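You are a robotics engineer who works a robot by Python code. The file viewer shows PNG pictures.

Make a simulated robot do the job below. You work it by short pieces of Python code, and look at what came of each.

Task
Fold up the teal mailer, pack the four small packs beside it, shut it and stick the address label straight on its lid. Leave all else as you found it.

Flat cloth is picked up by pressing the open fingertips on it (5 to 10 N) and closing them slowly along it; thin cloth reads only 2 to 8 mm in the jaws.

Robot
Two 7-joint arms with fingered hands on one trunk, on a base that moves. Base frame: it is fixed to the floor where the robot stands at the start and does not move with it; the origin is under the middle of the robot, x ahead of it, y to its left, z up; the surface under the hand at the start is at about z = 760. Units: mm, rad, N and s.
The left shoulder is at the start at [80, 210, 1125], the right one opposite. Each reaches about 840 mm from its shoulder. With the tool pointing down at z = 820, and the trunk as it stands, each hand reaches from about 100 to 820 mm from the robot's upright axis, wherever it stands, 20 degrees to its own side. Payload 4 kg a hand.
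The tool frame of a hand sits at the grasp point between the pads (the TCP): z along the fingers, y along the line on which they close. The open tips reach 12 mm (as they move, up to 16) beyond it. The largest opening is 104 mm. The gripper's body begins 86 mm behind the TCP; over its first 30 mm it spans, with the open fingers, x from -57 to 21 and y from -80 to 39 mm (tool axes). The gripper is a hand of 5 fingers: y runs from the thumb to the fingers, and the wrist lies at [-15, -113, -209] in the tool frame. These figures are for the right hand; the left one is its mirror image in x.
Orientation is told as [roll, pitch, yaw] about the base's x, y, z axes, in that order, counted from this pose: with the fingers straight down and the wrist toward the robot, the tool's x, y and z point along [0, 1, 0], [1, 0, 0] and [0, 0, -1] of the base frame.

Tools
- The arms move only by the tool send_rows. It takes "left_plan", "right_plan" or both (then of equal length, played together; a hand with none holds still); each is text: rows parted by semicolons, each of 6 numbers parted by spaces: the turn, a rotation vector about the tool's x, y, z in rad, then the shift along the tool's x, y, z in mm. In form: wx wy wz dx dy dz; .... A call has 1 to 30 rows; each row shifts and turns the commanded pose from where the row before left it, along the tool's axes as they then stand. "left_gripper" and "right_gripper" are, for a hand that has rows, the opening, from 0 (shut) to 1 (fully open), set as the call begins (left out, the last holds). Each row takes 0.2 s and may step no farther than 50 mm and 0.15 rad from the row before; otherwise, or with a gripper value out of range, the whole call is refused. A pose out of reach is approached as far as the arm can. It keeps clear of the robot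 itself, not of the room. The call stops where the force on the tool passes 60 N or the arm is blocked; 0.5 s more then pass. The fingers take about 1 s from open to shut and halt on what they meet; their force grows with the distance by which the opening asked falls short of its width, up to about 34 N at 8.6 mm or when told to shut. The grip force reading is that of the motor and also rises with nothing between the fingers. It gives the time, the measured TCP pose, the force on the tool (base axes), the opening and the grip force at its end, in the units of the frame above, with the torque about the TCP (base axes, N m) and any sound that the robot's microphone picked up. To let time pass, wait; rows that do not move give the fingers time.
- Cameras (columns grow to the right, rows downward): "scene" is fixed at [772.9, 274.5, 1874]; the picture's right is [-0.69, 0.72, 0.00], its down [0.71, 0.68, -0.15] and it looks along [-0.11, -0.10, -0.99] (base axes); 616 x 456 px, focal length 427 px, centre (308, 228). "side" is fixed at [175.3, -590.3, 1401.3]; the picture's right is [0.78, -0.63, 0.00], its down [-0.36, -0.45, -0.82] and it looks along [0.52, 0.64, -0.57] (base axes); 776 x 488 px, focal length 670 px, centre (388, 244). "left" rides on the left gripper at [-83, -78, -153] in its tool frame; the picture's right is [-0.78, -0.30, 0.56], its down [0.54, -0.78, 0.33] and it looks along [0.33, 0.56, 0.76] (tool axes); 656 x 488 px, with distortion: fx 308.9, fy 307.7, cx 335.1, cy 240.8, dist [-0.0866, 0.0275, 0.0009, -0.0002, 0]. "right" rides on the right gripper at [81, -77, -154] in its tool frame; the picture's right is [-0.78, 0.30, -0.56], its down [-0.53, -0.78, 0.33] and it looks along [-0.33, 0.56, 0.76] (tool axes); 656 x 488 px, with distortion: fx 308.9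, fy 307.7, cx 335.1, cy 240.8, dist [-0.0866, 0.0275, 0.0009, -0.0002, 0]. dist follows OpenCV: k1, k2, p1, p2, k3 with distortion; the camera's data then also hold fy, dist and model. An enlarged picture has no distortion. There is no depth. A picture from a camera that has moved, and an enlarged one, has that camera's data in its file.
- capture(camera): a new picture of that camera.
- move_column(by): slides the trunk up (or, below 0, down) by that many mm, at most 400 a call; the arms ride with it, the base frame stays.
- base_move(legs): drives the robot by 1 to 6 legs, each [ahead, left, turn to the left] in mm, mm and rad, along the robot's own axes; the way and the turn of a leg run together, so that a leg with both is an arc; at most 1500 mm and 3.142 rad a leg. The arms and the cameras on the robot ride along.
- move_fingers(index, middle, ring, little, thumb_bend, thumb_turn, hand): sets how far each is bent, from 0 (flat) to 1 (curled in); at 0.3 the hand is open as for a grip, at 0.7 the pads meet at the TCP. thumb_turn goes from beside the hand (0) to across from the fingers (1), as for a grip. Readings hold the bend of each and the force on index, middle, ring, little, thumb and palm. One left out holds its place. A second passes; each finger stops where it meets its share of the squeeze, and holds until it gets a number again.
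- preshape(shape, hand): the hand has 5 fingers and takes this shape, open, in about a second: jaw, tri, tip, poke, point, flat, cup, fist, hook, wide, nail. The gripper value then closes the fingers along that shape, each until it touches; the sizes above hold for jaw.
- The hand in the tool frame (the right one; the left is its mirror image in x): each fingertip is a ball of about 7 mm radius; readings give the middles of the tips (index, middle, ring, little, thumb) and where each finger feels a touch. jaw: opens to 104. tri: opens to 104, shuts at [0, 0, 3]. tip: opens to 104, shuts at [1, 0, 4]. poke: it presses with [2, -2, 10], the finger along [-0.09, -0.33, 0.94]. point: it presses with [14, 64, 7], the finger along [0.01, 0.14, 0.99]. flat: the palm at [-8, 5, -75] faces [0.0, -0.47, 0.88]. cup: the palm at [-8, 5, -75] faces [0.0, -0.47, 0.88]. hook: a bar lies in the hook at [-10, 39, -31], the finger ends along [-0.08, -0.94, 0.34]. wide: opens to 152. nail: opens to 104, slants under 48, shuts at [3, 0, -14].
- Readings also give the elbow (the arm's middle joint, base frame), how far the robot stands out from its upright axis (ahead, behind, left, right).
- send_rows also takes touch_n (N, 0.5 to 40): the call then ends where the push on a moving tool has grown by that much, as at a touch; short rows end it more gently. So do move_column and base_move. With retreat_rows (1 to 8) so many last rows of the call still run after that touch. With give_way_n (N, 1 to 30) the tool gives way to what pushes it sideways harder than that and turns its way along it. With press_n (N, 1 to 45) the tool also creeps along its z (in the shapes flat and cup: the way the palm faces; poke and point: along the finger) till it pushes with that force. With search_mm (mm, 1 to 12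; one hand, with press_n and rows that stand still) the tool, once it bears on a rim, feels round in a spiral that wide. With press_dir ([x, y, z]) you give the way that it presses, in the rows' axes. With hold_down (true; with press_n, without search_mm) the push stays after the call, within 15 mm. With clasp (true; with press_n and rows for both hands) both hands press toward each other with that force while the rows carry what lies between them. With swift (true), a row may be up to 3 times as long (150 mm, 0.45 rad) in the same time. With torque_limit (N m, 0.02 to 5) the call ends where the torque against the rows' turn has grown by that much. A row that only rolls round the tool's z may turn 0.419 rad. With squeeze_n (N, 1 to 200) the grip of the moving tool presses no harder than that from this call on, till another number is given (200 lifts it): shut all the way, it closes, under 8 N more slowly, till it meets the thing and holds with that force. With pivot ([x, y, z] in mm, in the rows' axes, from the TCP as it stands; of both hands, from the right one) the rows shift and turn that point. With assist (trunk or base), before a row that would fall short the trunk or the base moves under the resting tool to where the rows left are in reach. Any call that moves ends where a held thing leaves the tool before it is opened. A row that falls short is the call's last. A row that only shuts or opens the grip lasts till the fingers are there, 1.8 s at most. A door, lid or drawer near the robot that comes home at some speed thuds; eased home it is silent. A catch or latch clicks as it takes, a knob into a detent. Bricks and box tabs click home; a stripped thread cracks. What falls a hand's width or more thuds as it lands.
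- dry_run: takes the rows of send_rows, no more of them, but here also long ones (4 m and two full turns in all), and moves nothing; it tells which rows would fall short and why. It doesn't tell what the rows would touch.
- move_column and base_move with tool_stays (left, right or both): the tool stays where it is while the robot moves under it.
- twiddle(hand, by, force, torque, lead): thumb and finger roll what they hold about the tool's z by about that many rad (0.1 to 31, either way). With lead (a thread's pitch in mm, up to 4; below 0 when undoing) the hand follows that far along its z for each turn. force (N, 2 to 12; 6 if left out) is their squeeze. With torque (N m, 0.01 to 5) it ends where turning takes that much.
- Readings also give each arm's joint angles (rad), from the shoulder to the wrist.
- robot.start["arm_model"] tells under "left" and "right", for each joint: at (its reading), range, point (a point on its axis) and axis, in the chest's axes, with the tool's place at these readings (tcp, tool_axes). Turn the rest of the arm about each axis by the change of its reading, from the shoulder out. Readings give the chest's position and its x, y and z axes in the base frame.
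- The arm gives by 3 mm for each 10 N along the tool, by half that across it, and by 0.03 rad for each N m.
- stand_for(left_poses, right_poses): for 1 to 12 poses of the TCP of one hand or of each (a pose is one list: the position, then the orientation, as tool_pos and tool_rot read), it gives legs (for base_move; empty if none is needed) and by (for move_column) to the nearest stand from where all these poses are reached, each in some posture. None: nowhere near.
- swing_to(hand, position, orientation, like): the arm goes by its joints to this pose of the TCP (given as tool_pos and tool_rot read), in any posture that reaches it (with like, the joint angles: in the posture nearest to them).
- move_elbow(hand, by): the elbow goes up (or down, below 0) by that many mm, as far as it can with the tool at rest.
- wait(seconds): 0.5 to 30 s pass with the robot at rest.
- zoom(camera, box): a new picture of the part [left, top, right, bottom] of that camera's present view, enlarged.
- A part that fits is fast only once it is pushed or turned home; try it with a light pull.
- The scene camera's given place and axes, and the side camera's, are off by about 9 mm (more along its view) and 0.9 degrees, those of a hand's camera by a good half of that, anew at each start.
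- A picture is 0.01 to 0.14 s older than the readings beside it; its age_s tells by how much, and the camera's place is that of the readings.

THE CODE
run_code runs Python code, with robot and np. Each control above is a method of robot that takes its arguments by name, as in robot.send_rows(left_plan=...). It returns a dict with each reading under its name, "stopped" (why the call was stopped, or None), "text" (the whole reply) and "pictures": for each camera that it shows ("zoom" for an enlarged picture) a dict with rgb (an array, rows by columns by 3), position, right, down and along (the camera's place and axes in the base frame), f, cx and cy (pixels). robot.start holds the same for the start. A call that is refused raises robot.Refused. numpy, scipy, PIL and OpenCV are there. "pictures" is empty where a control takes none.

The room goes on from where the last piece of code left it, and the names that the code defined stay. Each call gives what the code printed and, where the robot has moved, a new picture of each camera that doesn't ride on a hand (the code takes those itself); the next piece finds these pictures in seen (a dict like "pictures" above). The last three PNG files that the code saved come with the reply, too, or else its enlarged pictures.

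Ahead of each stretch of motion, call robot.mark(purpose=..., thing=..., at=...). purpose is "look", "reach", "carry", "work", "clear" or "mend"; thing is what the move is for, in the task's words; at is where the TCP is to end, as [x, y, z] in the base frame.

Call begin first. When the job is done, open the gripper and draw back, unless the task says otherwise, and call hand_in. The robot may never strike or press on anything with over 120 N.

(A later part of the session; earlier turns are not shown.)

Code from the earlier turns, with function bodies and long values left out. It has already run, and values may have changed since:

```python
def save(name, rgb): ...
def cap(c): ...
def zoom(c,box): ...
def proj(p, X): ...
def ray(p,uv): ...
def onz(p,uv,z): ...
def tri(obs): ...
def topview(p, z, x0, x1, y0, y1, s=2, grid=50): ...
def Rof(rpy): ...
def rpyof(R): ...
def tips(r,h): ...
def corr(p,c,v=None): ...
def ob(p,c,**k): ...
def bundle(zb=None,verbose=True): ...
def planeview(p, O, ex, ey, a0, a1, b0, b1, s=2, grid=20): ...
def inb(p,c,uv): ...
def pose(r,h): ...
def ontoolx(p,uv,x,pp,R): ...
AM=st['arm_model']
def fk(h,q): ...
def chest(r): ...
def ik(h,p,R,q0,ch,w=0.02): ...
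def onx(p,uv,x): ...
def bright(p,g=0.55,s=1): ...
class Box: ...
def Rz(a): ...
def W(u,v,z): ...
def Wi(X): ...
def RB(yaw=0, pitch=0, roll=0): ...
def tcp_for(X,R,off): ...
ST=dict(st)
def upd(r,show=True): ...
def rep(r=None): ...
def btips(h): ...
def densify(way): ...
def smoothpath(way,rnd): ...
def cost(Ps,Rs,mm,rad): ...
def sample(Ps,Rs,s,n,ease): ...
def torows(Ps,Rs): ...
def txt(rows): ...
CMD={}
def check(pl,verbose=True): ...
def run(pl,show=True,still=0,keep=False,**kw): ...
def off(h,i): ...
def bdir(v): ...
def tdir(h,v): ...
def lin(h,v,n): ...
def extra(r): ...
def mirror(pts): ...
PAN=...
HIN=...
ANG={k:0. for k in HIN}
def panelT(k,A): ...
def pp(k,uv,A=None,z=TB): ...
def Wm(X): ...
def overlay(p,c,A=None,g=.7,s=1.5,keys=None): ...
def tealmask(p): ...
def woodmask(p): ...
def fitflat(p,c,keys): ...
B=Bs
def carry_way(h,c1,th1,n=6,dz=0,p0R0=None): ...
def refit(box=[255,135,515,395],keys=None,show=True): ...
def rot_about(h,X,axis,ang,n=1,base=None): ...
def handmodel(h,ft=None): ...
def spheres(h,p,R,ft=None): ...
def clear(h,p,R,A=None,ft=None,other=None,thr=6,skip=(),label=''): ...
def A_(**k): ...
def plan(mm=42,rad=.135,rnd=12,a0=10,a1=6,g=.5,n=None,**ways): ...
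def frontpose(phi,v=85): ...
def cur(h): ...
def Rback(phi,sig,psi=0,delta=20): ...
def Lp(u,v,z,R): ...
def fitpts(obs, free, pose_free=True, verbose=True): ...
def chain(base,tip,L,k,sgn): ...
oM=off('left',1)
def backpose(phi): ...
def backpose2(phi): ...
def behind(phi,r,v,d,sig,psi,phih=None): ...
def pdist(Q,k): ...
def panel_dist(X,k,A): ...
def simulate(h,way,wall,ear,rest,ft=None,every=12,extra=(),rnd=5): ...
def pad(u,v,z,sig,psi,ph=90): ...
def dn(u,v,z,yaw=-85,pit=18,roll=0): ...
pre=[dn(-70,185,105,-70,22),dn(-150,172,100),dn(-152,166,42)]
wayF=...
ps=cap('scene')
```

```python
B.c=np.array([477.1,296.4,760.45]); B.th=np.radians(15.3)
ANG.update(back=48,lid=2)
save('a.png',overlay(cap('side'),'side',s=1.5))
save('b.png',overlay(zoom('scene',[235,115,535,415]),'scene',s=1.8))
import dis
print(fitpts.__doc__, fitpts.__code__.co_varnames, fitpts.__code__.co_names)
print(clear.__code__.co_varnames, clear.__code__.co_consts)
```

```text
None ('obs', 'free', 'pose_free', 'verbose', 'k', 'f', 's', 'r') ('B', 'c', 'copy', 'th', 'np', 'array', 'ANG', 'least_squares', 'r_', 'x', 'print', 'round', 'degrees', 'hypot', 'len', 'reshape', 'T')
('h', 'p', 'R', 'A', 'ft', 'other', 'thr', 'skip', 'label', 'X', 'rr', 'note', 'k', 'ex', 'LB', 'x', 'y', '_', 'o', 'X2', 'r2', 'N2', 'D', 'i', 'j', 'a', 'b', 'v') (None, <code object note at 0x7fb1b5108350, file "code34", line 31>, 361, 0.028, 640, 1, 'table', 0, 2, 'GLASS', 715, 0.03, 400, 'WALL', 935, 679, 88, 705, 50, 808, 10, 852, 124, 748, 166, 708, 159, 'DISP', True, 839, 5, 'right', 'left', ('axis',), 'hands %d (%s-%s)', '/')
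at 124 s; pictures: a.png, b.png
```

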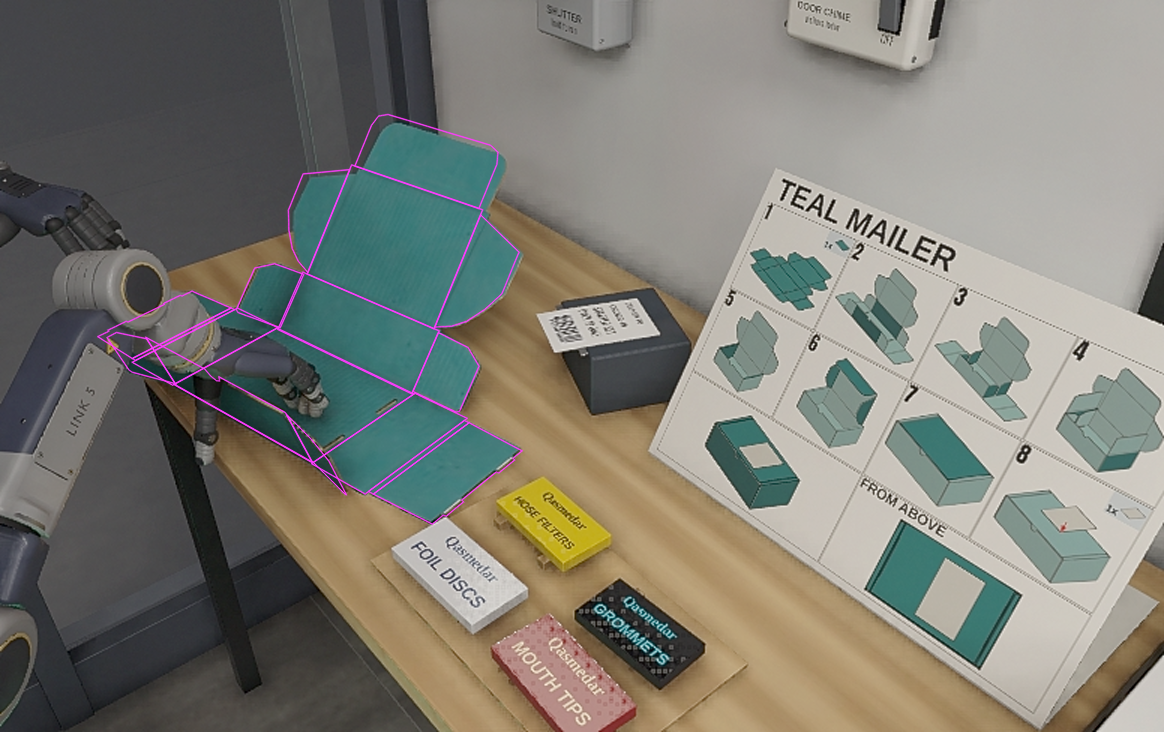

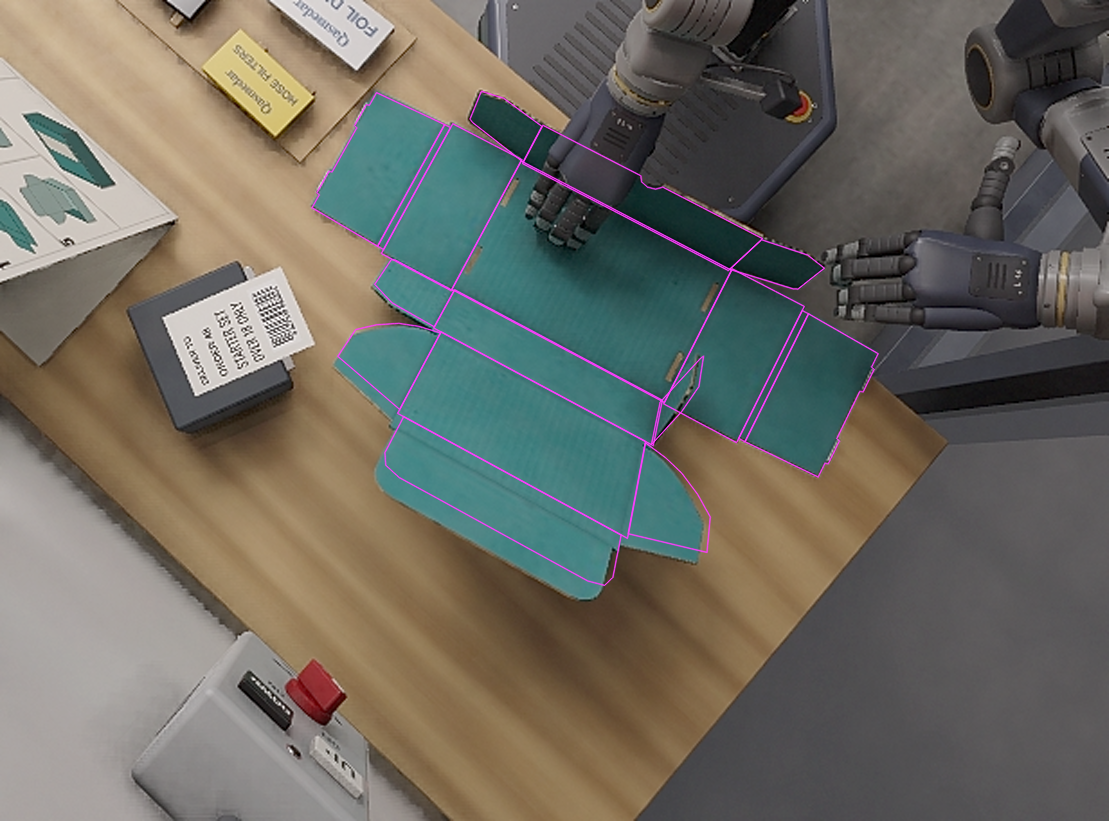

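```python
ANG.update(back=48,lid=-3)
print({k:(v if k not in('pictures','text') else '..') for k,v in ST.items()})
print(PAN['efL'],PAN['ebL'],PAN['dL'],PAN['tuck'],PAN['iL'])
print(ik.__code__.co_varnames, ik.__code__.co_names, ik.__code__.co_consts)
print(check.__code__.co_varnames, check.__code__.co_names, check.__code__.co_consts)
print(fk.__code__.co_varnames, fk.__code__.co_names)
print(robot.start['arm_model']['left'])
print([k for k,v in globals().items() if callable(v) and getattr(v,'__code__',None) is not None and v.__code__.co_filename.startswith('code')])
```

```text
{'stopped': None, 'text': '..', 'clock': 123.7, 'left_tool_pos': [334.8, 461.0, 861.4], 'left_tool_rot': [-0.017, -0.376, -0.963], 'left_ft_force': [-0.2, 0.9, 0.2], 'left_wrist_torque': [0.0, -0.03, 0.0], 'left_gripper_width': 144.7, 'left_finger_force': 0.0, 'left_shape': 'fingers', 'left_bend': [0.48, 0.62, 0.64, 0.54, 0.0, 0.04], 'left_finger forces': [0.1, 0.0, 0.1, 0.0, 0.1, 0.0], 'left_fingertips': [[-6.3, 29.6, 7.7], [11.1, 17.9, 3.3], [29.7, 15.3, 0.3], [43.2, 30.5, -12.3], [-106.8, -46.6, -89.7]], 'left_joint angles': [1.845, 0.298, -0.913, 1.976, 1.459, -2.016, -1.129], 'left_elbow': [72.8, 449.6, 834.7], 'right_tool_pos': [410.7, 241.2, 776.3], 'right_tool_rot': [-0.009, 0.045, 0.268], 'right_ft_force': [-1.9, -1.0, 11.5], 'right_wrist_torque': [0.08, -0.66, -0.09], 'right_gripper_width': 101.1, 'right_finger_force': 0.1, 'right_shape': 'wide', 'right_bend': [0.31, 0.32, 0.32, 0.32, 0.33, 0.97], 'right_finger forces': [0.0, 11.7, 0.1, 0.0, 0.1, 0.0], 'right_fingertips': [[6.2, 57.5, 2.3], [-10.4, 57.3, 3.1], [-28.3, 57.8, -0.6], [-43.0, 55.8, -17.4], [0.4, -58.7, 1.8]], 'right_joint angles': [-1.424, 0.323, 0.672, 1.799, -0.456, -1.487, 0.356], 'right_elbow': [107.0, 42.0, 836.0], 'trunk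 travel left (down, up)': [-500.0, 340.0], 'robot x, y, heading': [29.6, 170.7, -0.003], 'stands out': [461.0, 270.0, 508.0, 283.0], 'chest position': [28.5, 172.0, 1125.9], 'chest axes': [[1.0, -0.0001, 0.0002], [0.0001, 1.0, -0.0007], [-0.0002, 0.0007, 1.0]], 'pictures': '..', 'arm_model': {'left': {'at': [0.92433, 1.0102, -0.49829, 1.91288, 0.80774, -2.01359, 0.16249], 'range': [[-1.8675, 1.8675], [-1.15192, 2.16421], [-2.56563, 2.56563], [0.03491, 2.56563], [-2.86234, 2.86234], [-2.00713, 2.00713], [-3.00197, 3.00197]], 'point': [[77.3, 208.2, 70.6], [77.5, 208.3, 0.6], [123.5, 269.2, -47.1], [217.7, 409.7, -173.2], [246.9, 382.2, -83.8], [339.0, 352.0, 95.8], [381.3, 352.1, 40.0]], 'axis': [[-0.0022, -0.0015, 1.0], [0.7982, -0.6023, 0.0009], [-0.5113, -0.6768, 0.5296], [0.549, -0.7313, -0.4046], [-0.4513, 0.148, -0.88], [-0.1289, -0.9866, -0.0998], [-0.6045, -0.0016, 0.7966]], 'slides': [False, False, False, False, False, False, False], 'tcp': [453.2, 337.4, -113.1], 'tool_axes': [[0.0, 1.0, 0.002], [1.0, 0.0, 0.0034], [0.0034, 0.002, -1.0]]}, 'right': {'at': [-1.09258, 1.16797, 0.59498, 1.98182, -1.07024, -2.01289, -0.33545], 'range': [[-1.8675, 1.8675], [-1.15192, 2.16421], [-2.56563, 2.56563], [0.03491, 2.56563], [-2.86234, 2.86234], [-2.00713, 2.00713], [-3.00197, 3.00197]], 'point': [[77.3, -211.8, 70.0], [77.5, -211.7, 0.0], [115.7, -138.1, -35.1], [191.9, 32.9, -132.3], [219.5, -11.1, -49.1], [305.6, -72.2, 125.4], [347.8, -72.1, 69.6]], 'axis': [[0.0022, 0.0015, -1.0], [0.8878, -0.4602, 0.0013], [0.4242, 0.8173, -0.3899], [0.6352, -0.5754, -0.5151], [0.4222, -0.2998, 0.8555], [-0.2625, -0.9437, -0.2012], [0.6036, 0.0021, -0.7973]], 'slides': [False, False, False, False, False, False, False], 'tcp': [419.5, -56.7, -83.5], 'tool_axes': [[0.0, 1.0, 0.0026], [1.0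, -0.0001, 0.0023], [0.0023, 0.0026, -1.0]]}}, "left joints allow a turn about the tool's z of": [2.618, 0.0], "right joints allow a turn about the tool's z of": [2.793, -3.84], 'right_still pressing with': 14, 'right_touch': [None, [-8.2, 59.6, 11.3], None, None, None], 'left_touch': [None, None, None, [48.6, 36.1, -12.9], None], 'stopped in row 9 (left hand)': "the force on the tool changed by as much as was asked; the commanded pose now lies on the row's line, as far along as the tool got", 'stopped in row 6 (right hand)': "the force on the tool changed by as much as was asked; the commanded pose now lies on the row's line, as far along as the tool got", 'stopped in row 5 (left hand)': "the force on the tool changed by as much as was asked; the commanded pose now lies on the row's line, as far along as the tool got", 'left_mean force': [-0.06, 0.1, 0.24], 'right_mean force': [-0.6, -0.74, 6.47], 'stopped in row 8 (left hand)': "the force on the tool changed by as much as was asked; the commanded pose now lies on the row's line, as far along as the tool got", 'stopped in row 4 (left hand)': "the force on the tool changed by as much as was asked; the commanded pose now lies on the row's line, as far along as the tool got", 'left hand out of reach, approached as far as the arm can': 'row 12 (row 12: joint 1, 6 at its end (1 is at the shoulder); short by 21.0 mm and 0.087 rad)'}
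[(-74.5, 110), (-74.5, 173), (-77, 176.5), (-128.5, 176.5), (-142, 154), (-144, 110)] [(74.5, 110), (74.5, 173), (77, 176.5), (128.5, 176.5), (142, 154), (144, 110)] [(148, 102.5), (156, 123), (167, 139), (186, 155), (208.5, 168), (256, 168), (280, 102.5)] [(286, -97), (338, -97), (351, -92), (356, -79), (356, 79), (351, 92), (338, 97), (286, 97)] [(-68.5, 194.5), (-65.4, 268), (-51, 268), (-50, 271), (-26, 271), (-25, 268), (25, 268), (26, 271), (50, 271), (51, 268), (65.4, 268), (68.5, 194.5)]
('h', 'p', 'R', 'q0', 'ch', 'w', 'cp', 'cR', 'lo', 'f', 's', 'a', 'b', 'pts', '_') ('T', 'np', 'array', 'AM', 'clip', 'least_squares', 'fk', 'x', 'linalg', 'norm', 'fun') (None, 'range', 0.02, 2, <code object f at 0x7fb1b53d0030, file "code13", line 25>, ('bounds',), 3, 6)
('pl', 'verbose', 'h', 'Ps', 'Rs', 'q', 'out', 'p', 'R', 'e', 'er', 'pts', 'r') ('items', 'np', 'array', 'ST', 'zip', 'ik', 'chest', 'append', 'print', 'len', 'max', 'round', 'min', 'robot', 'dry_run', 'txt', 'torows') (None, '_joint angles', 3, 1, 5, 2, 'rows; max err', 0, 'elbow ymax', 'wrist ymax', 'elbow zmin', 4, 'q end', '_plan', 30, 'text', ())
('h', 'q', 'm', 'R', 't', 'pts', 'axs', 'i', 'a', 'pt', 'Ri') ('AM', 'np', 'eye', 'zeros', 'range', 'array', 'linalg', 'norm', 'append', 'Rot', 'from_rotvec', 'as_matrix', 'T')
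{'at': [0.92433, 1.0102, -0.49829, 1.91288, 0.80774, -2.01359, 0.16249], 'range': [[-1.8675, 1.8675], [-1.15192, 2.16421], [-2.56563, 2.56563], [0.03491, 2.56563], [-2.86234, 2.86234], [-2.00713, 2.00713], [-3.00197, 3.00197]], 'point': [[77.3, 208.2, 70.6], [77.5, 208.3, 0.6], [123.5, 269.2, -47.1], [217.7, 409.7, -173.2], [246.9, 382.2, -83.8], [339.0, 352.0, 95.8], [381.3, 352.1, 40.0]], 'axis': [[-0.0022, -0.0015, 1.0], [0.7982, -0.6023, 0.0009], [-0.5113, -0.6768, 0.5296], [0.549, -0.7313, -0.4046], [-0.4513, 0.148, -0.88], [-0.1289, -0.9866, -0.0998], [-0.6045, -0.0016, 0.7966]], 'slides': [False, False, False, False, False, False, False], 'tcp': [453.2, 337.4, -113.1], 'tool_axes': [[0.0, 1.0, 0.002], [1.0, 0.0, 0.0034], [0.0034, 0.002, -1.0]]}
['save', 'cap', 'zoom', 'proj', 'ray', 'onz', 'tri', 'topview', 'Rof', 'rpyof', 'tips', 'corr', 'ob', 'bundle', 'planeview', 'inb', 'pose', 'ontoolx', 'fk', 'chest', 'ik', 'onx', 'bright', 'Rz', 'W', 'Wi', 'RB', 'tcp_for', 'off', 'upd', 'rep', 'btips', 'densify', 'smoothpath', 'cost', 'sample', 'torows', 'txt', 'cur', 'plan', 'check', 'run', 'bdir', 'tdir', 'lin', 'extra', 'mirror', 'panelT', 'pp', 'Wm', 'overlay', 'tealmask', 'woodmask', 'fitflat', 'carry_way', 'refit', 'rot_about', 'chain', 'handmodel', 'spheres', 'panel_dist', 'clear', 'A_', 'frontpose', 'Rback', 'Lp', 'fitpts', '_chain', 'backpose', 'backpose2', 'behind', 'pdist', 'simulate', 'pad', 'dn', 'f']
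at 124 s; pictures: none, as the robot has not moved
```

```python
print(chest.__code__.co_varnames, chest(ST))
print(wayF)
print([ (np.round(Wi(p)),) for p,R in wayF] if isinstance(wayF,list) else None)
import dis; dis.dis(dn)
dis.dis(RB)
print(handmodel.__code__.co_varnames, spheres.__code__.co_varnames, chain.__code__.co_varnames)
r=ik('left',*cur('left'),np.array(ST['left_joint angles']),chest(ST)); print(r)
```

```text
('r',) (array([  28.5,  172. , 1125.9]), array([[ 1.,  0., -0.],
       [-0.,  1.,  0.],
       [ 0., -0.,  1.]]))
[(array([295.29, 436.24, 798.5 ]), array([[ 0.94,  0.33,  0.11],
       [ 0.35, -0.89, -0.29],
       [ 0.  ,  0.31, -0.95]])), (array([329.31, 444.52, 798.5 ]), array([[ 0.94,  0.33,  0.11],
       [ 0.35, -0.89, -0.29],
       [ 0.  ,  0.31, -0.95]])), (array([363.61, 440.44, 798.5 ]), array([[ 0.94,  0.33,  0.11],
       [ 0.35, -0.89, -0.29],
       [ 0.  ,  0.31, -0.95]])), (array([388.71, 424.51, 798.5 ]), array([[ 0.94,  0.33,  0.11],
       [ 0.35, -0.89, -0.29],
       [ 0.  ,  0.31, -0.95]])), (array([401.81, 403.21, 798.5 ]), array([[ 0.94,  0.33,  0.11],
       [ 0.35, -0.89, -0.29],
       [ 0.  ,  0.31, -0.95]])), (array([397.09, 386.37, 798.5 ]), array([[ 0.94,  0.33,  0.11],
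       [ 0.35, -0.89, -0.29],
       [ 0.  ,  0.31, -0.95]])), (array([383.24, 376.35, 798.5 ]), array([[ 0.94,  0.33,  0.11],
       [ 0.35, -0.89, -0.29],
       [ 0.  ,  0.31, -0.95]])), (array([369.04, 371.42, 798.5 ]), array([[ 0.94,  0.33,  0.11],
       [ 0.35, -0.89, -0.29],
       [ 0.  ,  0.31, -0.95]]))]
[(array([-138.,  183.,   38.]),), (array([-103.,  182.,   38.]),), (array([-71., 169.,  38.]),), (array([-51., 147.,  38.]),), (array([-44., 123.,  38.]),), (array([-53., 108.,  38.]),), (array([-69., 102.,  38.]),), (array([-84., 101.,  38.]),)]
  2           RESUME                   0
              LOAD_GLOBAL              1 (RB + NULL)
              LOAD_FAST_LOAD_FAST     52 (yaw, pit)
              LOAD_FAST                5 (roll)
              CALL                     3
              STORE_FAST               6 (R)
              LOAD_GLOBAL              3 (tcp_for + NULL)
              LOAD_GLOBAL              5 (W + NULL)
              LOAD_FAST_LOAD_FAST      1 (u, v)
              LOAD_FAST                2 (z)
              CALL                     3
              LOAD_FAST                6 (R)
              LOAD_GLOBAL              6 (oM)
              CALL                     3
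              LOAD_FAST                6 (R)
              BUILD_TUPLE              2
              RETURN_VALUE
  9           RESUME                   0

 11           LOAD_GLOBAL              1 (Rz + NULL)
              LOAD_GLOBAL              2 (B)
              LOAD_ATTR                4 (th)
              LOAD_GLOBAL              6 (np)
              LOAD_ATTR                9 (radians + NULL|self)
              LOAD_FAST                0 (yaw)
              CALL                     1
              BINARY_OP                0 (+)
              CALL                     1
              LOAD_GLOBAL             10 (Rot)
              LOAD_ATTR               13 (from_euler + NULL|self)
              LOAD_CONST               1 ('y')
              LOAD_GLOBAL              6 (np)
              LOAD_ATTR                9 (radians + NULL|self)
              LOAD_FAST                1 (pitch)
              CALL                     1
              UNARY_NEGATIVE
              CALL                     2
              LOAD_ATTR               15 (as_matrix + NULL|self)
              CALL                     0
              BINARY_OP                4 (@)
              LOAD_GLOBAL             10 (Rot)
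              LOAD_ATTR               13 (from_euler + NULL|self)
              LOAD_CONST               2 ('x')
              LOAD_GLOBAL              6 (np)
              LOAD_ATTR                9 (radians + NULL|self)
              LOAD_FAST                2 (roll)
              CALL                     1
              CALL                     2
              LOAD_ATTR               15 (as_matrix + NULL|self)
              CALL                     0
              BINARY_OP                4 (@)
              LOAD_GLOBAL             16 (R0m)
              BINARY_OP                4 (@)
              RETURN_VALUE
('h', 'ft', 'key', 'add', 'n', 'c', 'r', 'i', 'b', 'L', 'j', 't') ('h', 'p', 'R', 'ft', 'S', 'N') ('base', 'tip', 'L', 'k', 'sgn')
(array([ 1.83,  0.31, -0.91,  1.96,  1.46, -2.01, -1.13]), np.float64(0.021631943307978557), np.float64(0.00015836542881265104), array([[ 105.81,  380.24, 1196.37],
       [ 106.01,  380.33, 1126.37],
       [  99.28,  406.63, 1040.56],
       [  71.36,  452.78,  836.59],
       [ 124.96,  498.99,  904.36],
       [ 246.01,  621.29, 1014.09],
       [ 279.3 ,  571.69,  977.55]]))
at 124 s; pictures: none, as the robot has not moved
```

```python
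from scipy.spatial.transform import Rotation as Rot, Slerp
def interp(a,b,n):
    s=Slerp([0,1],Rot.from_matrix([a[1],b[1]]))
    return [(a[0]+(b[0]-a[0])*t,s(t).as_matrix()) for t in np.linspace(0,1,n+1)[1:]]
def follow(h,poses,dz=0,dx=0,dy=0,q=None,start=None,n=3,verbose=False):
    cp,cR=chest(ST); ch=(cp+np.array([dx,dy,dz]),cR)
    q=np.array(ST[h+'_joint angles']) if q is None else q
    rg=np.array(AM[h]['range'])
    last=start or pose(ST,h); out=[]
    for f in (0.33,0.66,1):
        q,e,er,pts=ik(h,last[0],last[1],q,(cp+f*np.array([dx,dy,dz]),cR))
    for P_ in poses:
        em=0;ym=-1e9;mg=9
        for p,R in interp(last,P_,n):
            q,e,er,pts=ik(h,p,R,q,ch)
            em=max(em,e+200*er); ym=max(ym,pts[3:6,1].max())
        m=np.minimum(q-rg[:,0],rg[:,1]-q)
        out.append((round(em),round(ym),int(m.argmin())+1,round(m.min(),2)))
        if verbose: print(out[-1],q.round(2),pts[3].round(),pts[5].round())
        last=P_
    return out,q
def PB(u,v,z,yaw=0,pit=0,roll=0,o=(0,0,0)):
    R=RB(yaw,pit,roll); return (tcp_for(W(u,v,z),R,np.array(o,float)),R)
Lseq=[dn(-152,166,42),wayF[3],wayF[-1],PB(-60,100,130,-70,18),PB(-100,250,10,-45,30),PB(0,200,110,-70,30),PB(0,130,130,-80,25),PB(-60,50,120,-30,0),PB(-70,50,16,-20,0),PB(0,170,140,-80,25),PB(0,90,70,-85,25),PB(0,110,35,-85,0)]
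print(RB(0,0,60).round(2), RB(0,0,-60).round(2))
Rseq=[PB(-60,-120,130,20,10),PB(120,-190,40,40,10),PB(30,-100,40,70,18),PB(-60,-180,120,70,18),PB(-140,-183,38,80,18),PB(-84,-100,38,80,18),PB(-40,-200,110,30,0,30),PB(0,-200,90,0,0,60),PB(0,-70,50,0,0,60)]
for dz in (0,100,200,280):
    for dx in (0,-80):
        print(dz,dx,'L',follow('left',Lseq,dz,dx)[0])
        print(dz,dx,'R',follow('right',Rseq,dz,dx)[0])
```

```text
[[-0.13  0.96 -0.23]
 [ 0.48  0.26  0.84]
 [ 0.87  0.   -0.5 ]] [[-0.13  0.96  0.23]
 [ 0.48  0.26 -0.84]
 [-0.87  0.   -0.5 ]]
0 0 L [(80, 617, 1, np.float64(0.0)), (36, 597, 6, np.float64(0.23)), (0, 574, 6, np.float64(0.1)), (0, 536, 6, np.float64(0.26)), (0, 625, 6, np.float64(0.03)), (0, 664, 6, np.float64(0.12)), (0, 644, 6, np.float64(0.21)), (0, 532, 6, np.float64(0.16)), (0, 403, 4, np.float64(0.34)), (0, 640, 6, np.float64(0.07)), (0, 616, 6, np.float64(0.28)), (0, 553, 6, np.float64(0.29))]
0 0 R [(0, 157, 6, np.float64(0.37)), (0, 72, 6, np.float64(0.62)), (0, 63, 6, np.float64(0.32)), (0, 49, 6, np.float64(0.0)), (0, -23, 6, np.float64(0.0)), (0, 7, 6, np.float64(0.27)), (0, -21, 6, np.float64(0.13)), (0, -46, 6, np.float64(0.52)), (0, 17, 6, np.float64(0.91))]
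0 -80 L [(0, 614, 6, np.float64(0.0)), (0, 595, 6, np.float64(0.39)), (0, 574, 6, np.float64(0.44)), (0, 542, 6, np.float64(0.53)), (0, 625, 1, np.float64(0.24)), (0, 664, 6, np.float64(0.37)), (0, 644, 6, np.float64(0.41)), (0, 532, 6, np.float64(0.31)), (0, 489, 4, np.float64(0.59)), (0, 640, 6, np.float64(0.34)), (0, 616, 6, np.float64(0.51)), (0, 563, 6, np.float64(0.51))]
0 -80 R [(0, 157, 6, np.float64(0.44)), (0, 89, 4, np.float64(0.53)), (0, 64, 6, np.float64(0.43)), (0, 59, 6, np.float64(0.0)), (0, 10, 6, np.float64(0.0)), (0, 7, 6, np.float64(0.26)), (0, -13, 6, np.float64(0.19)), (0, -22, 6, np.float64(0.52)), (0, 17, 6, np.float64(0.84))]
100 0 L [(90, 628, 1, np.float64(0.0)), (40, 607, 6, np.float64(0.22)), (0, 574, 6, np.float64(0.15)), (0, 536, 6, np.float64(0.2)), (0, 625, 6, np.float64(0.18)), (0, 664, 6, np.float64(0.15)), (0, 644, 6, np.float64(0.2)), (0, 532, 4, np.float64(0.37)), (0, 365, 4, np.float64(0.61)), (0, 640, 6, np.float64(0.08)), (0, 616, 6, np.float64(0.3)), (0, 553, 6, np.float64(0.36))]
100 0 R [(0, 157, 4, np.float64(0.59)), (0, 49, 4, np.float64(0.85)), (0, 48, 6, np.float64(0.53)), (0, 34, 6, np.float64(0.14)), (0, -1, 6, np.float64(0.15)), (0, 7, 6, np.float64(0.38)), (0, 3, 6, np.float64(0.23)), (0, 1, 6, np.float64(0.54)), (0, 17, 6, np.float64(0.97))]
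100 -80 L [(0, 614, 6, np.float64(0.05)), (0, 595, 6, np.float64(0.42)), (0, 574, 6, np.float64(0.44)), (0, 536, 6, np.float64(0.48)), (0, 625, 1, np.float64(0.4)), (0, 664, 6, np.float64(0.4)), (0, 644, 6, np.float64(0.43)), (0, 532, 6, np.float64(0.58)), (0, 398, 4, np.float64(0.82)), (0, 640, 6, np.float64(0.31)), (0, 616, 6, np.float64(0.5)), (0, 553, 6, np.float64(0.55))]
100 -80 R [(0, 157, 6, np.float64(0.76)), (1, 59, 4, np.float64(0.07)), (0, 41, 4, np.float64(0.42)), (0, 44, 6, np.float64(0.17)), (0, 20, 6, np.float64(0.14)), (0, 22, 6, np.float64(0.37)), (0, 20, 6, np.float64(0.32)), (0, 12, 6, np.float64(0.58)), (0, 52, 4, np.float64(0.85))]
200 0 L [(0, 614, 6, np.float64(0.05)), (0, 595, 6, np.float64(0.36)), (0, 574, 6, np.float64(0.37)), (0, 536, 6, np.float64(0.37)), (0, 625, 6, np.float64(0.35)), (0, 664, 6, np.float64(0.26)), (0, 644, 6, np.float64(0.3)), (0, 532, 4, np.float64(0.63)), (0, 365, 2, np.float64(0.67)), (0, 640, 6, np.float64(0.21)), (0, 616, 6, np.float64(0.45)), (0, 553, 6, np.float64(0.59))]
200 0 R [(0, 157, 1, np.float64(0.66)), (0, 48, 4, np.float64(0.39)), (0, 37, 4, np.float64(0.53)), (0, 29, 6, np.float64(0.34)), (0, -2, 6, np.float64(0.34)), (0, 7, 6, np.float64(0.55)), (0, 11, 6, np.float64(0.44)), (0, 10, 6, np.float64(0.64)), (0, 34, 4, np.float64(0.74))]
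200 -80 L [(0, 614, 6, np.float64(0.26)), (0, 595, 6, np.float64(0.59)), (0, 574, 6, np.float64(0.61)), (0, 536, 6, np.float64(0.6)), (0, 625, 1, np.float64(0.47)), (0, 664, 6, np.float64(0.5)), (0, 644, 6, np.float64(0.52)), (0, 532, 4, np.float64(0.85)), (0, 371, 2, np.float64(1.06)), (0, 640, 6, np.float64(0.42)), (0, 616, 6, np.float64(0.62)), (0, 553, 6, np.float64(0.76))]
200 -80 R [(0, 157, 1, np.float64(0.98)), (56, 48, 4, np.float64(0.0)), (41, 42, 4, np.float64(0.0)), (0, 19, 6, np.float64(0.39)), (0, 9, 6, np.float64(0.37)), (0, 21, 4, np.float64(0.55)), (0, 17, 6, np.float64(0.56)), (0, -3, 4, np.float64(0.2)), (0, 26, 4, np.float64(0.18))]
280 0 L [(0, 614, 6, np.float64(0.28)), (0, 595, 6, np.float64(0.57)), (0, 574, 6, np.float64(0.58)), (0, 536, 6, np.float64(0.53)), (0, 625, 1, np.float64(0.45)), (0, 664, 6, np.float64(0.4)), (0, 644, 6, np.float64(0.44)), (0, 532, 2, np.float64(0.71)), (0, 365, 2, np.float64(0.76)), (0, 640, 6, np.float64(0.37)), (0, 616, 4, np.float64(0.6)), (0, 553, 4, np.float64(0.82))]
280 0 R [(0, 157, 1, np.float64(0.63)), (39, 48, 4, np.float64(0.0)), (28, 42, 4, np.float64(0.0)), (0, 16, 6, np.float64(0.5)), (0, -1, 6, np.float64(0.51)), (0, 13, 4, np.float64(0.53)), (0, 10, 6, np.float64(0.64)), (0, 2, 4, np.float64(0.15)), (6, 19, 4, np.float64(0.0))]
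280 -80 L [(0, 614, 1, np.float64(0.46)), (0, 595, 4, np.float64(0.3)), (0, 574, 4, np.float64(0.6)), (0, 536, 6, np.float64(0.75)), (0, 625, 4, np.float64(0.38)), (0, 664, 4, np.float64(0.38)), (0, 644, 4, np.float64(0.6)), (0, 532, 4, np.float64(1.1)), (0, 386, 4, np.float64(1.04)), (0, 640, 6, np.float64(0.55)), (4, 616, 4, np.float64(0.0)), (0, 553, 4, np.float64(0.36))]
280 -80 R [(0, 157, 1, np.float64(1.13)), (120, 54, 4, np.float64(0.0)), (106, 63, 4, np.float64(0.0)), (42, 15, 4, np.float64(0.46)), (0, -21, 4, np.float64(0.1)), (18, 12, 4, np.float64(0.0)), (8, -18, 4, np.float64(0.16)), (45, -45, 4, np.float64(0.0)), (57, 43, 4, np.float64(0.0))]
at 124 s; pictures: none, as the robot has not moved
```

```python
pl0=pose(ST,'left')
q=np.array(ST['left_joint angles']); cp,cR=chest(ST)
for dz in range(0,200,27):
    q,e,er,pts=ik('left',*pl0,q,(cp+[0,0,dz],cR)); print(dz,round(e,1),round(er,3),q.round(2),pts[3].round())
print(Wi(cur('left')[0]),Wi(pl0[0]))
dis.dis(simulate) if False else None
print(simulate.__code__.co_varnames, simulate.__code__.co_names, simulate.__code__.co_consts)
print(oM, pre)
```

```text
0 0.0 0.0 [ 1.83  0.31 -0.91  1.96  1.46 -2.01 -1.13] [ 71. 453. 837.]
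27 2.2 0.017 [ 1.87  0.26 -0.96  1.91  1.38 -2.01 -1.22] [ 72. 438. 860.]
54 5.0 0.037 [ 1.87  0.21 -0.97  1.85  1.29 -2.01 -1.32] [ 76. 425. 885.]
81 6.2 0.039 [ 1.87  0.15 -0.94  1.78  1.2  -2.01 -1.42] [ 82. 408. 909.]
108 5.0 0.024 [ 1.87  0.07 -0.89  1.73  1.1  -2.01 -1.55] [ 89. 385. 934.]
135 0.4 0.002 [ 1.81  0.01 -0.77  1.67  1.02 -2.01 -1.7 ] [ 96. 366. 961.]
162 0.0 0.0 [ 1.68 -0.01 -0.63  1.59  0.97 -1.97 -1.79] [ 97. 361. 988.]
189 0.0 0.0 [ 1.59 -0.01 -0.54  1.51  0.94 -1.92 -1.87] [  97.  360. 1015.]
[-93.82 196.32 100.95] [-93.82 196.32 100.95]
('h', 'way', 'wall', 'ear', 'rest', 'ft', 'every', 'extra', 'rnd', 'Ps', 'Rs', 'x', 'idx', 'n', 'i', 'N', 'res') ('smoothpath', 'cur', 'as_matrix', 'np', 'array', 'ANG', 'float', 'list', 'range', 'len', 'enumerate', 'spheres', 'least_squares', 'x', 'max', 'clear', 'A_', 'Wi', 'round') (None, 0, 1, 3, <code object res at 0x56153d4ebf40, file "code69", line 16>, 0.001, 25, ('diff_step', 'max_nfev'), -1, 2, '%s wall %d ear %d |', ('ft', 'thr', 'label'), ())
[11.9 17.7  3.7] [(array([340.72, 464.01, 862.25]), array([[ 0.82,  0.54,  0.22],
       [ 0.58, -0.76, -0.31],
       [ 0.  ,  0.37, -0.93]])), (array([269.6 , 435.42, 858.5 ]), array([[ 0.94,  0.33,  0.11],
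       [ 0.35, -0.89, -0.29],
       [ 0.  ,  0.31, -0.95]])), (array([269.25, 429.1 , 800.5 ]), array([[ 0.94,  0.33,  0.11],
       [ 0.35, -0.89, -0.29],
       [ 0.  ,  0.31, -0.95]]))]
at 124 s; pictures: none, as the robot has not moved
```

```python
robot.mark(purpose='reach',thing='front-left ear of the teal mailer',at=[334.8,461,1051])
r=robot.move_column(by=190,tool_stays='right'); upd(r)
print(r['text'][:600])
print(ST['chest position'],ST['right_elbow'],ST['left_elbow'],ST['right_finger forces'])
print(CMD.keys())
```

```text
t 127.2 stopped: None
  * right_still pressing with 14
  * right_touch [None, [-7.6, 58.8, 12.0], None, None, None]
  left tcp [ 333.7  460.  1050.6] box [-95.1 195.6 290.1] rpy [ -0.9 -21.5 -55.2] F(box) [-0.7 -0.2  0.3] w 144.7 ff [0.0, 0.0, 0.1, 0.0, 0.0, 0.1] 
      q [ 1.87  0.3  -0.94  1.98  1.47 -2.01 -1.13] elbow [68.3, 450.0, 1026.6]
  right tcp [410.6 241.1 775.8] box [-78.7 -35.8  15.3] rpy [-0.6  1.9 15.1] F(box) [-5.5 -1.7 14.6] w 100.4 ff [0.0, 15.5, 0.0, 0.0, 0.1, 0.1] 
      q [-1.45  0.14  0.68  1.31 -0.47 -0.91  0.68] elbow [100.0, -9.4, 1015.7]
clock: 127.2
left_tool_pos: [333.7, 460.0, 1050.6]
left_tool_rot: [-0.016, -0.376, -0.963]
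left_ft_force: [-0.6, -0.4, 0.3]
left_wrist_torque: [0.02, 0.01, 0.0]
left_gripper_width: 144.7
left_finger_force: 0.1
left_shape: fingers
left_bend: [0.48, 0.62, 0.64, 0.54, 0.0, 0.04]
left_finger forces: [0.0, 0.0, 0.1, 0.0, 0.0, 0.1]
left_fingertips: [[-6.3, 29.6, 7.7], [11.1, 17.9, 3.3], [29.7, 15.3, 0.3], [43.2, 30.5, -12.3], [-106.8, -46.6, -89.7]]
left_joint angles: [1.866, 0.304, -0.939, 1.977, 1.466, -2.007, -1.126]
left_elbow: [68.3, 450.0, 1026.6]
right_tool_pos: [410.6, 241.1, 775.8]
right_to
[27.1, 171.9, 1314.7] [100.0, -9.4, 1015.7] [68.3, 450.0, 1026.6] [0.0, 15.5, 0.0, 0.0, 0.1, 0.1]
dict_keys([])
at 127 s; pictures: scene, side
```

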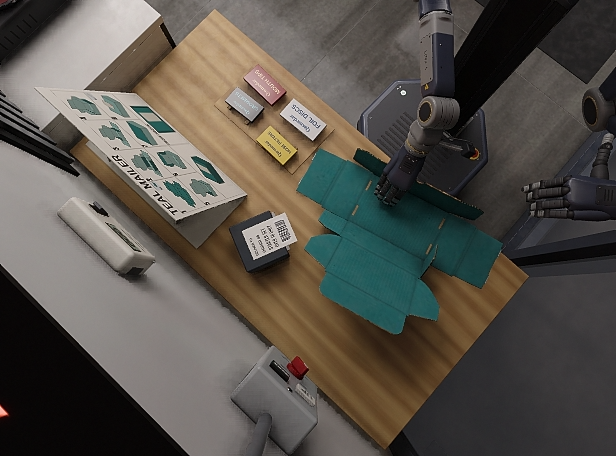

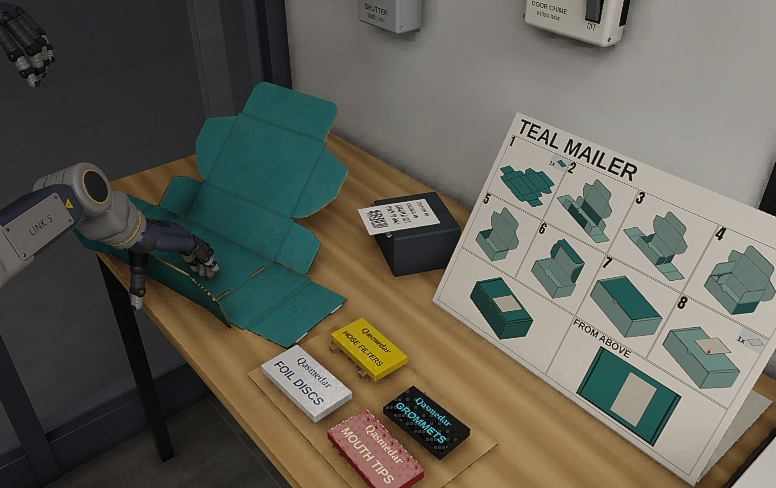

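```python
preW=[dn(-150,168,130,-70,18),dn(-150,166,42,-75,18)]
pl=plan(left=preW); check(pl)
for p,R in preW: clear('left',p,R,other=cur('right'),label='pre')
arc=[dn(-120,166,40,-80),dn(-84,164,38),dn(-52,152,36),dn(-33,130,36),dn(-28,106,36),dn(-37,90,36),dn(-54,83,36),dn(-70,82,36)]
for p,R in arc: clear('left',p,R,other=cur('right'),label='arc',skip=('efL','front'))
print([Wm(tips_) if False else None for tips_ in []])
print([np.round(Wi(p+R@oM)) for p,R in wayF])
```

```text
left 10 rows; max err 31.4 0.42 elbow ymax 458.0 wrist ymax 620.0 elbow zmin 1024.0 q end [ 1.   -0.18  0.12  1.48  0.81 -1.87 -2.15]
left hand would fall short: row 1, 2, 3, 4, 5, 6, 7, 9 (row 1: joint 1, 6 at its end (1 is at the shoulder); short by 13.0 mm and 0.0 rad; another posture of the arm reaches the last pose; with assist the robot looks for a place from which the rows are in reach)
left fingertips at the last pose, as now bent (base frame): [[280.0, 397.0, 803.0], [289.0, 417.0, 803.0], [302.0, 429.0, 806.0], [320.0, 427.0, 822.0], [141.0, 436.0, 872.0]]
pre hands 74 (index-cam) {}
pre hands 105 (middle-cam) {}
arc hands 108 (index-cam) {}
arc hands 114 (index-cam) {}
arc hands 118 (index-cam) {}
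arc hands 113 (index-cam) {}
arc hands 99 (index-index) {}
arc hands 83 (middle-index) {}
arc hands 71 (palm-cam) {}
arc hands 60 (palm-cam) {}
[]
[array([-125.,  166.,   40.]), array([-90., 165.,  40.]), array([-58., 152.,  40.]), array([-38., 130.,  40.]), array([-31., 106.,  40.]), array([-40.,  91.,  40.]), array([-56.,  85.,  40.]), array([-71.,  84.,  40.])]
at 127 s; pictures: scene, side
```

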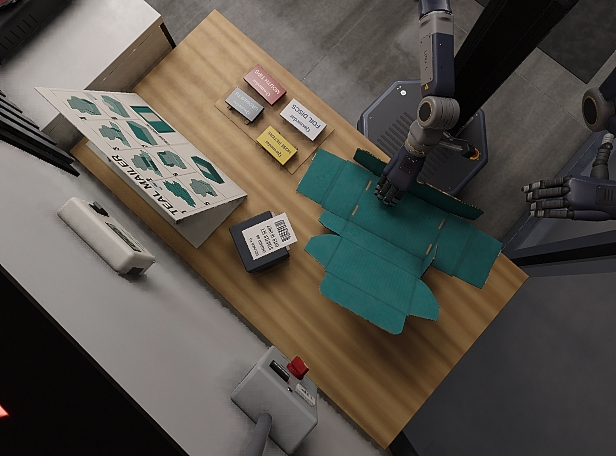

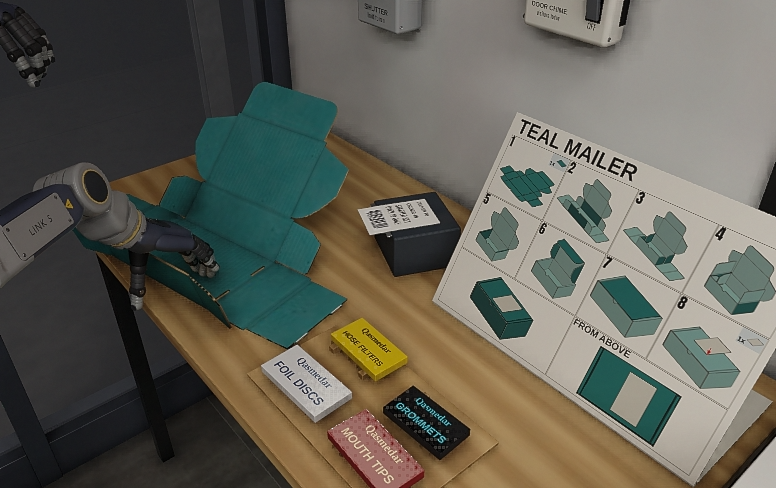

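```python
preW=[dn(-92,172,200,-55,20),dn(-138,166,115,-58,20),dn(-150,166,42,-70,18)]
pl=plan(left=preW); check(pl)
for p,R in preW: clear('left',p,R,other=cur('right'),label='pre')
for p,R in zip(*pl['left']): clear('left',p,R,label='row',thr=10)
```

```text
left 10 rows; max err 11.6 0.07 elbow ymax 452.0 wrist ymax 620.0 elbow zmin 1017.0 q end [ 1.01 -0.23  0.14  1.52  0.84 -1.82 -2.12]
left hand would fall short: row 1, 2, 3, 4, 5, 6, 7, 8, 10 (row 1: joint 1, 6 at its end (1 is at the shoulder); short by 12.0 mm and 0.035 rad; another posture of the arm reaches the last pose; with assist the robot looks for a place from which the rows are in reach)
left fingertips at the last pose, as now bent (base frame): [[282.0, 397.0, 803.0], [289.0, 417.0, 803.0], [301.0, 431.0, 806.0], [319.0, 430.0, 822.0], [140.0, 423.0, 872.0]]
pre hands 86 (index_tip-cam) {}
pre hands 71 (index-cam) {}
pre hands 105 (middle-cam) {}
row hands 144 (index_tip-cam) {}
row hands 134 (index_tip-cam) {}
row hands 113 (index_tip-cam) {}
row hands 92 (index_tip-cam) {}
row hands 76 (index-cam) {}
row hands 69 (index-cam) {}
row hands 73 (index-cam) {}
row hands 84 (index-cam) {}
row hands 94 (index-cam) {}
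row hands 101 (index-cam) {}
row hands 105 (middle-cam) {}
at 127 s; pictures: scene, side
```

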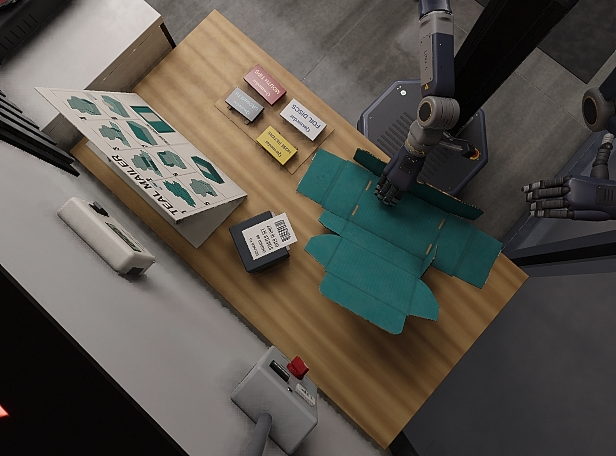

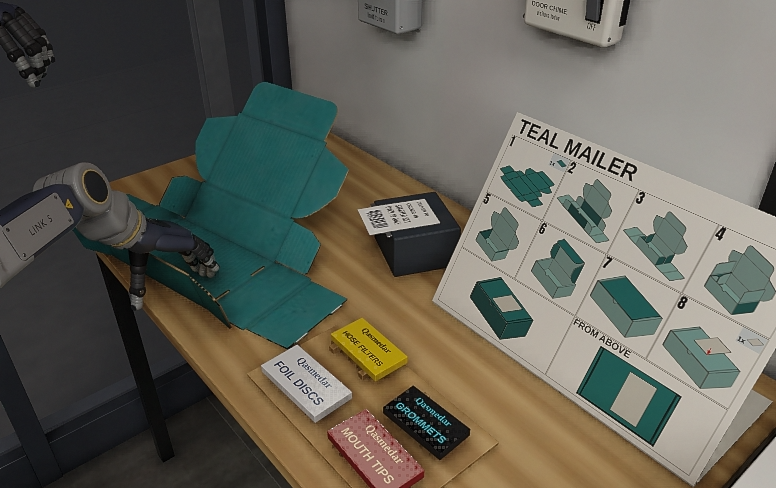

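```python
def fkw(h,q):
    cp,cR=chest(ST); o=fk(h,q); return cp+cR@o[0], cR@o[1]
o=fk('left',np.array(ST['left_joint angles'])); print([np.shape(x) for x in o]); print(fkw('left',np.array(ST['left_joint angles']))[0],ST['left_tool_pos'])
q0=np.array(ST['left_joint angles'])
tgt=dn(-140,166,105,-58,20)
rg=np.array(AM['left']['range'])
for qs in ([1.0,-0.23,0.14,1.52,0.84,-1.82,-2.12],[1.3,0.2,-0.4,1.6,1.0,-1.7,-1.5],[1.0,0.5,-0.4,1.6,1.0,-1.7,-1.0]):
    q1,e,er,pts=ik('left',*tgt,np.array(qs),chest(ST)); print(q1.round(2),round(e,1),pts[3].round())
q1,_,_,_=ik('left',*tgt,np.array([1.3,0.2,-0.4,1.6,1.0,-1.7,-1.5]),chest(ST))
jw=[fkw('left',q0+(q1-q0)*t) for t in (0.2,0.4,0.6,0.8)]
print([Wi(p).round() for p,R in jw])
preW=jw+[tgt,dn(-150,166,42,-66,18)]
pl=plan(left=preW); check(pl)
```

```text
[(3,), (3, 3), (7, 3), (7, 3)]
[ 330.61  458.75 1051.51] [333.7, 460.0, 1050.6]
[ 1.04 -0.35  0.17  1.78  0.99 -1.81 -1.89] 0.0 [  47.  275. 1039.]
[ 1.28 -0.34  0.    1.78  0.91 -1.88 -1.94] 0.0 [  72.  267. 1039.]
[ 1.09 -0.34  0.13  1.78  0.97 -1.82 -1.9 ] 0.0 [  52.  274. 1039.]
[array([-74., 198., 275.]), array([-66., 199., 246.]), array([-75., 195., 205.]), array([-105.,  187.,  155.])]
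left 11 rows; max err 0.0 0.0 elbow ymax 452.0 wrist ymax 620.0 elbow zmin 1015.0 q end [ 1.07 -0.26  0.11  1.54  0.85 -1.79 -2.11]
every row is in reach
left fingertips at the last pose, as now bent (base frame): [[284.0, 396.0, 803.0], [289.0, 417.0, 803.0], [300.0, 432.0, 806.0], [318.0, 432.0, 822.0], [140.0, 413.0, 872.0]]
at 127 s; pictures: scene, side
```

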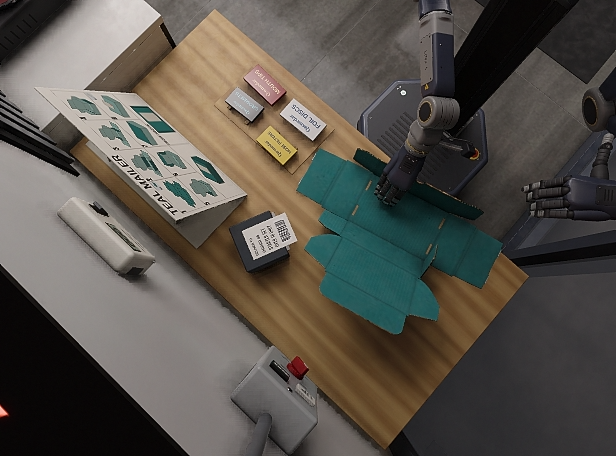

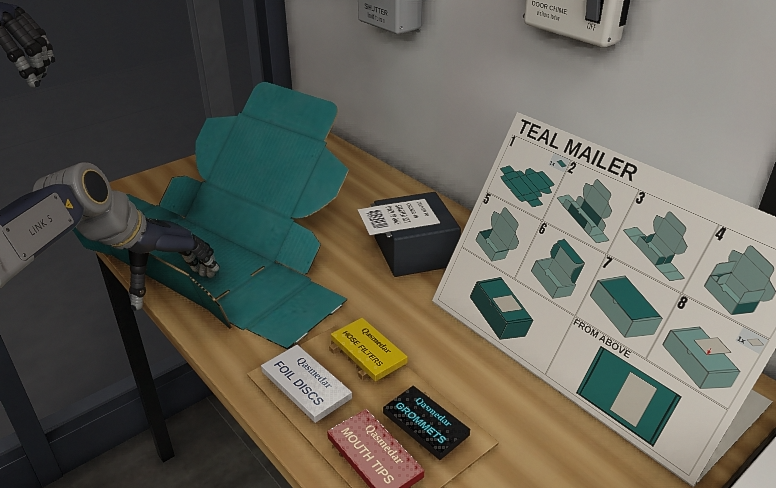

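```python
for p,R in zip(*pl['left']): clear('left',p,R,other=cur('right'),label='row',thr=10) if False else None
robot.mark(purpose='reach',thing='front-left ear of the teal mailer',at=list(preW[-1][0].round()))
run(pl)
arc=[dn(-120,166,40,-74),dn(-86,164,38,-82),dn(-55,152,37),dn(-36,130,37),dn(-30,106,37),dn(-39,90,37),dn(-55,83,37),dn(-70,82,37)]
simulate('left',arc,'front','efL',76)
pl=plan(left=arc,mm=18); check(pl)
save('a.png',overlay(zoom('scene',[235,115,535,415]),'scene',s=1.6))
```

```text
t 130.7 stopped: None
  * right_still pressing with 14
  * right_touch [None, [-7.5, 60.1, 11.9], None, None, None]
  * left joints allow a turn about the tool's z of [0.698, -2.269]
  left tcp [268.2 423.5 802.3] box [-168.   177.7   41.8] rpy [  0.1 -18.  -50.9] F(box) [ 0.6  0.  -0.1] w 144.7 ff [0.0, 0.0, 0.1, 0.1, 0.0, 0.1] 
      q [ 1.42 -0.27 -0.12  1.55  0.74 -1.86 -2.18] elbow [89.8, 283.3, 1029.9]
  right tcp [409.9 240.1 776.9] box [-79.7 -36.6  16.4] rpy [-0.6  1.9 15.5] F(box) [-5.8 -1.5 15.1] w 101.8 ff [0.0, 14.8, 0.0, 0.0, 0.0, 0.0] 
      q [-1.45  0.14  0.68  1.31 -0.47 -0.91  0.68] elbow [99.4, -11.6, 1015.1]
[-168.  178.   42.] wall 76 ear -5 | hands 105 (index-cam) {}
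[-143.  180.   39.] wall 76 ear 0 | hands 107 (index-cam) {'little/efL': 0, 'little_tip/efL': 0}
[-116.  180.   37.] wall 83 ear 21 | hands 112 (index-cam) {'little/efL': 0}
[-86. 175.  36.] wall 88 ear 46 | hands 118 (index-cam) {'little/efL': 0}
[-58. 156.  35.] wall 82 ear 79 | hands 117 (index-cam) {'index/efL': 2, 'middle/efL': 0, 'ringf/efL': 2}
[-45. 125.  35.] wall 68 ear 127 | hands 102 (middle-index) {'index/efL': 0, 'index_tip/efL': 0}
[-66. 101.  35.] wall 63 ear 167 | hands 78 (middle-index) {'index_tip/efL': 0}
[-83.  99.  35.] wall 51 ear 178 | hands 65 (palm-cam) {'index_tip/front': 1, 'index_tip/efL': 0}
left 13 rows; max err 0.0 0.0 elbow ymax 404.0 wrist ymax 608.0 elbow zmin 1016.0 q end [ 0.93 -0.02 -0.3   1.33  0.9  -1.64 -1.94]
every row is in reach
left fingertips at the last pose, as now bent (base frame): [[376.0, 339.0, 796.0], [388.0, 357.0, 796.0], [403.0, 367.0, 799.0], [420.0, 362.0, 815.0], [246.0, 402.0, 865.0]]
at 131 s; pictures: scene, side, a.png
```

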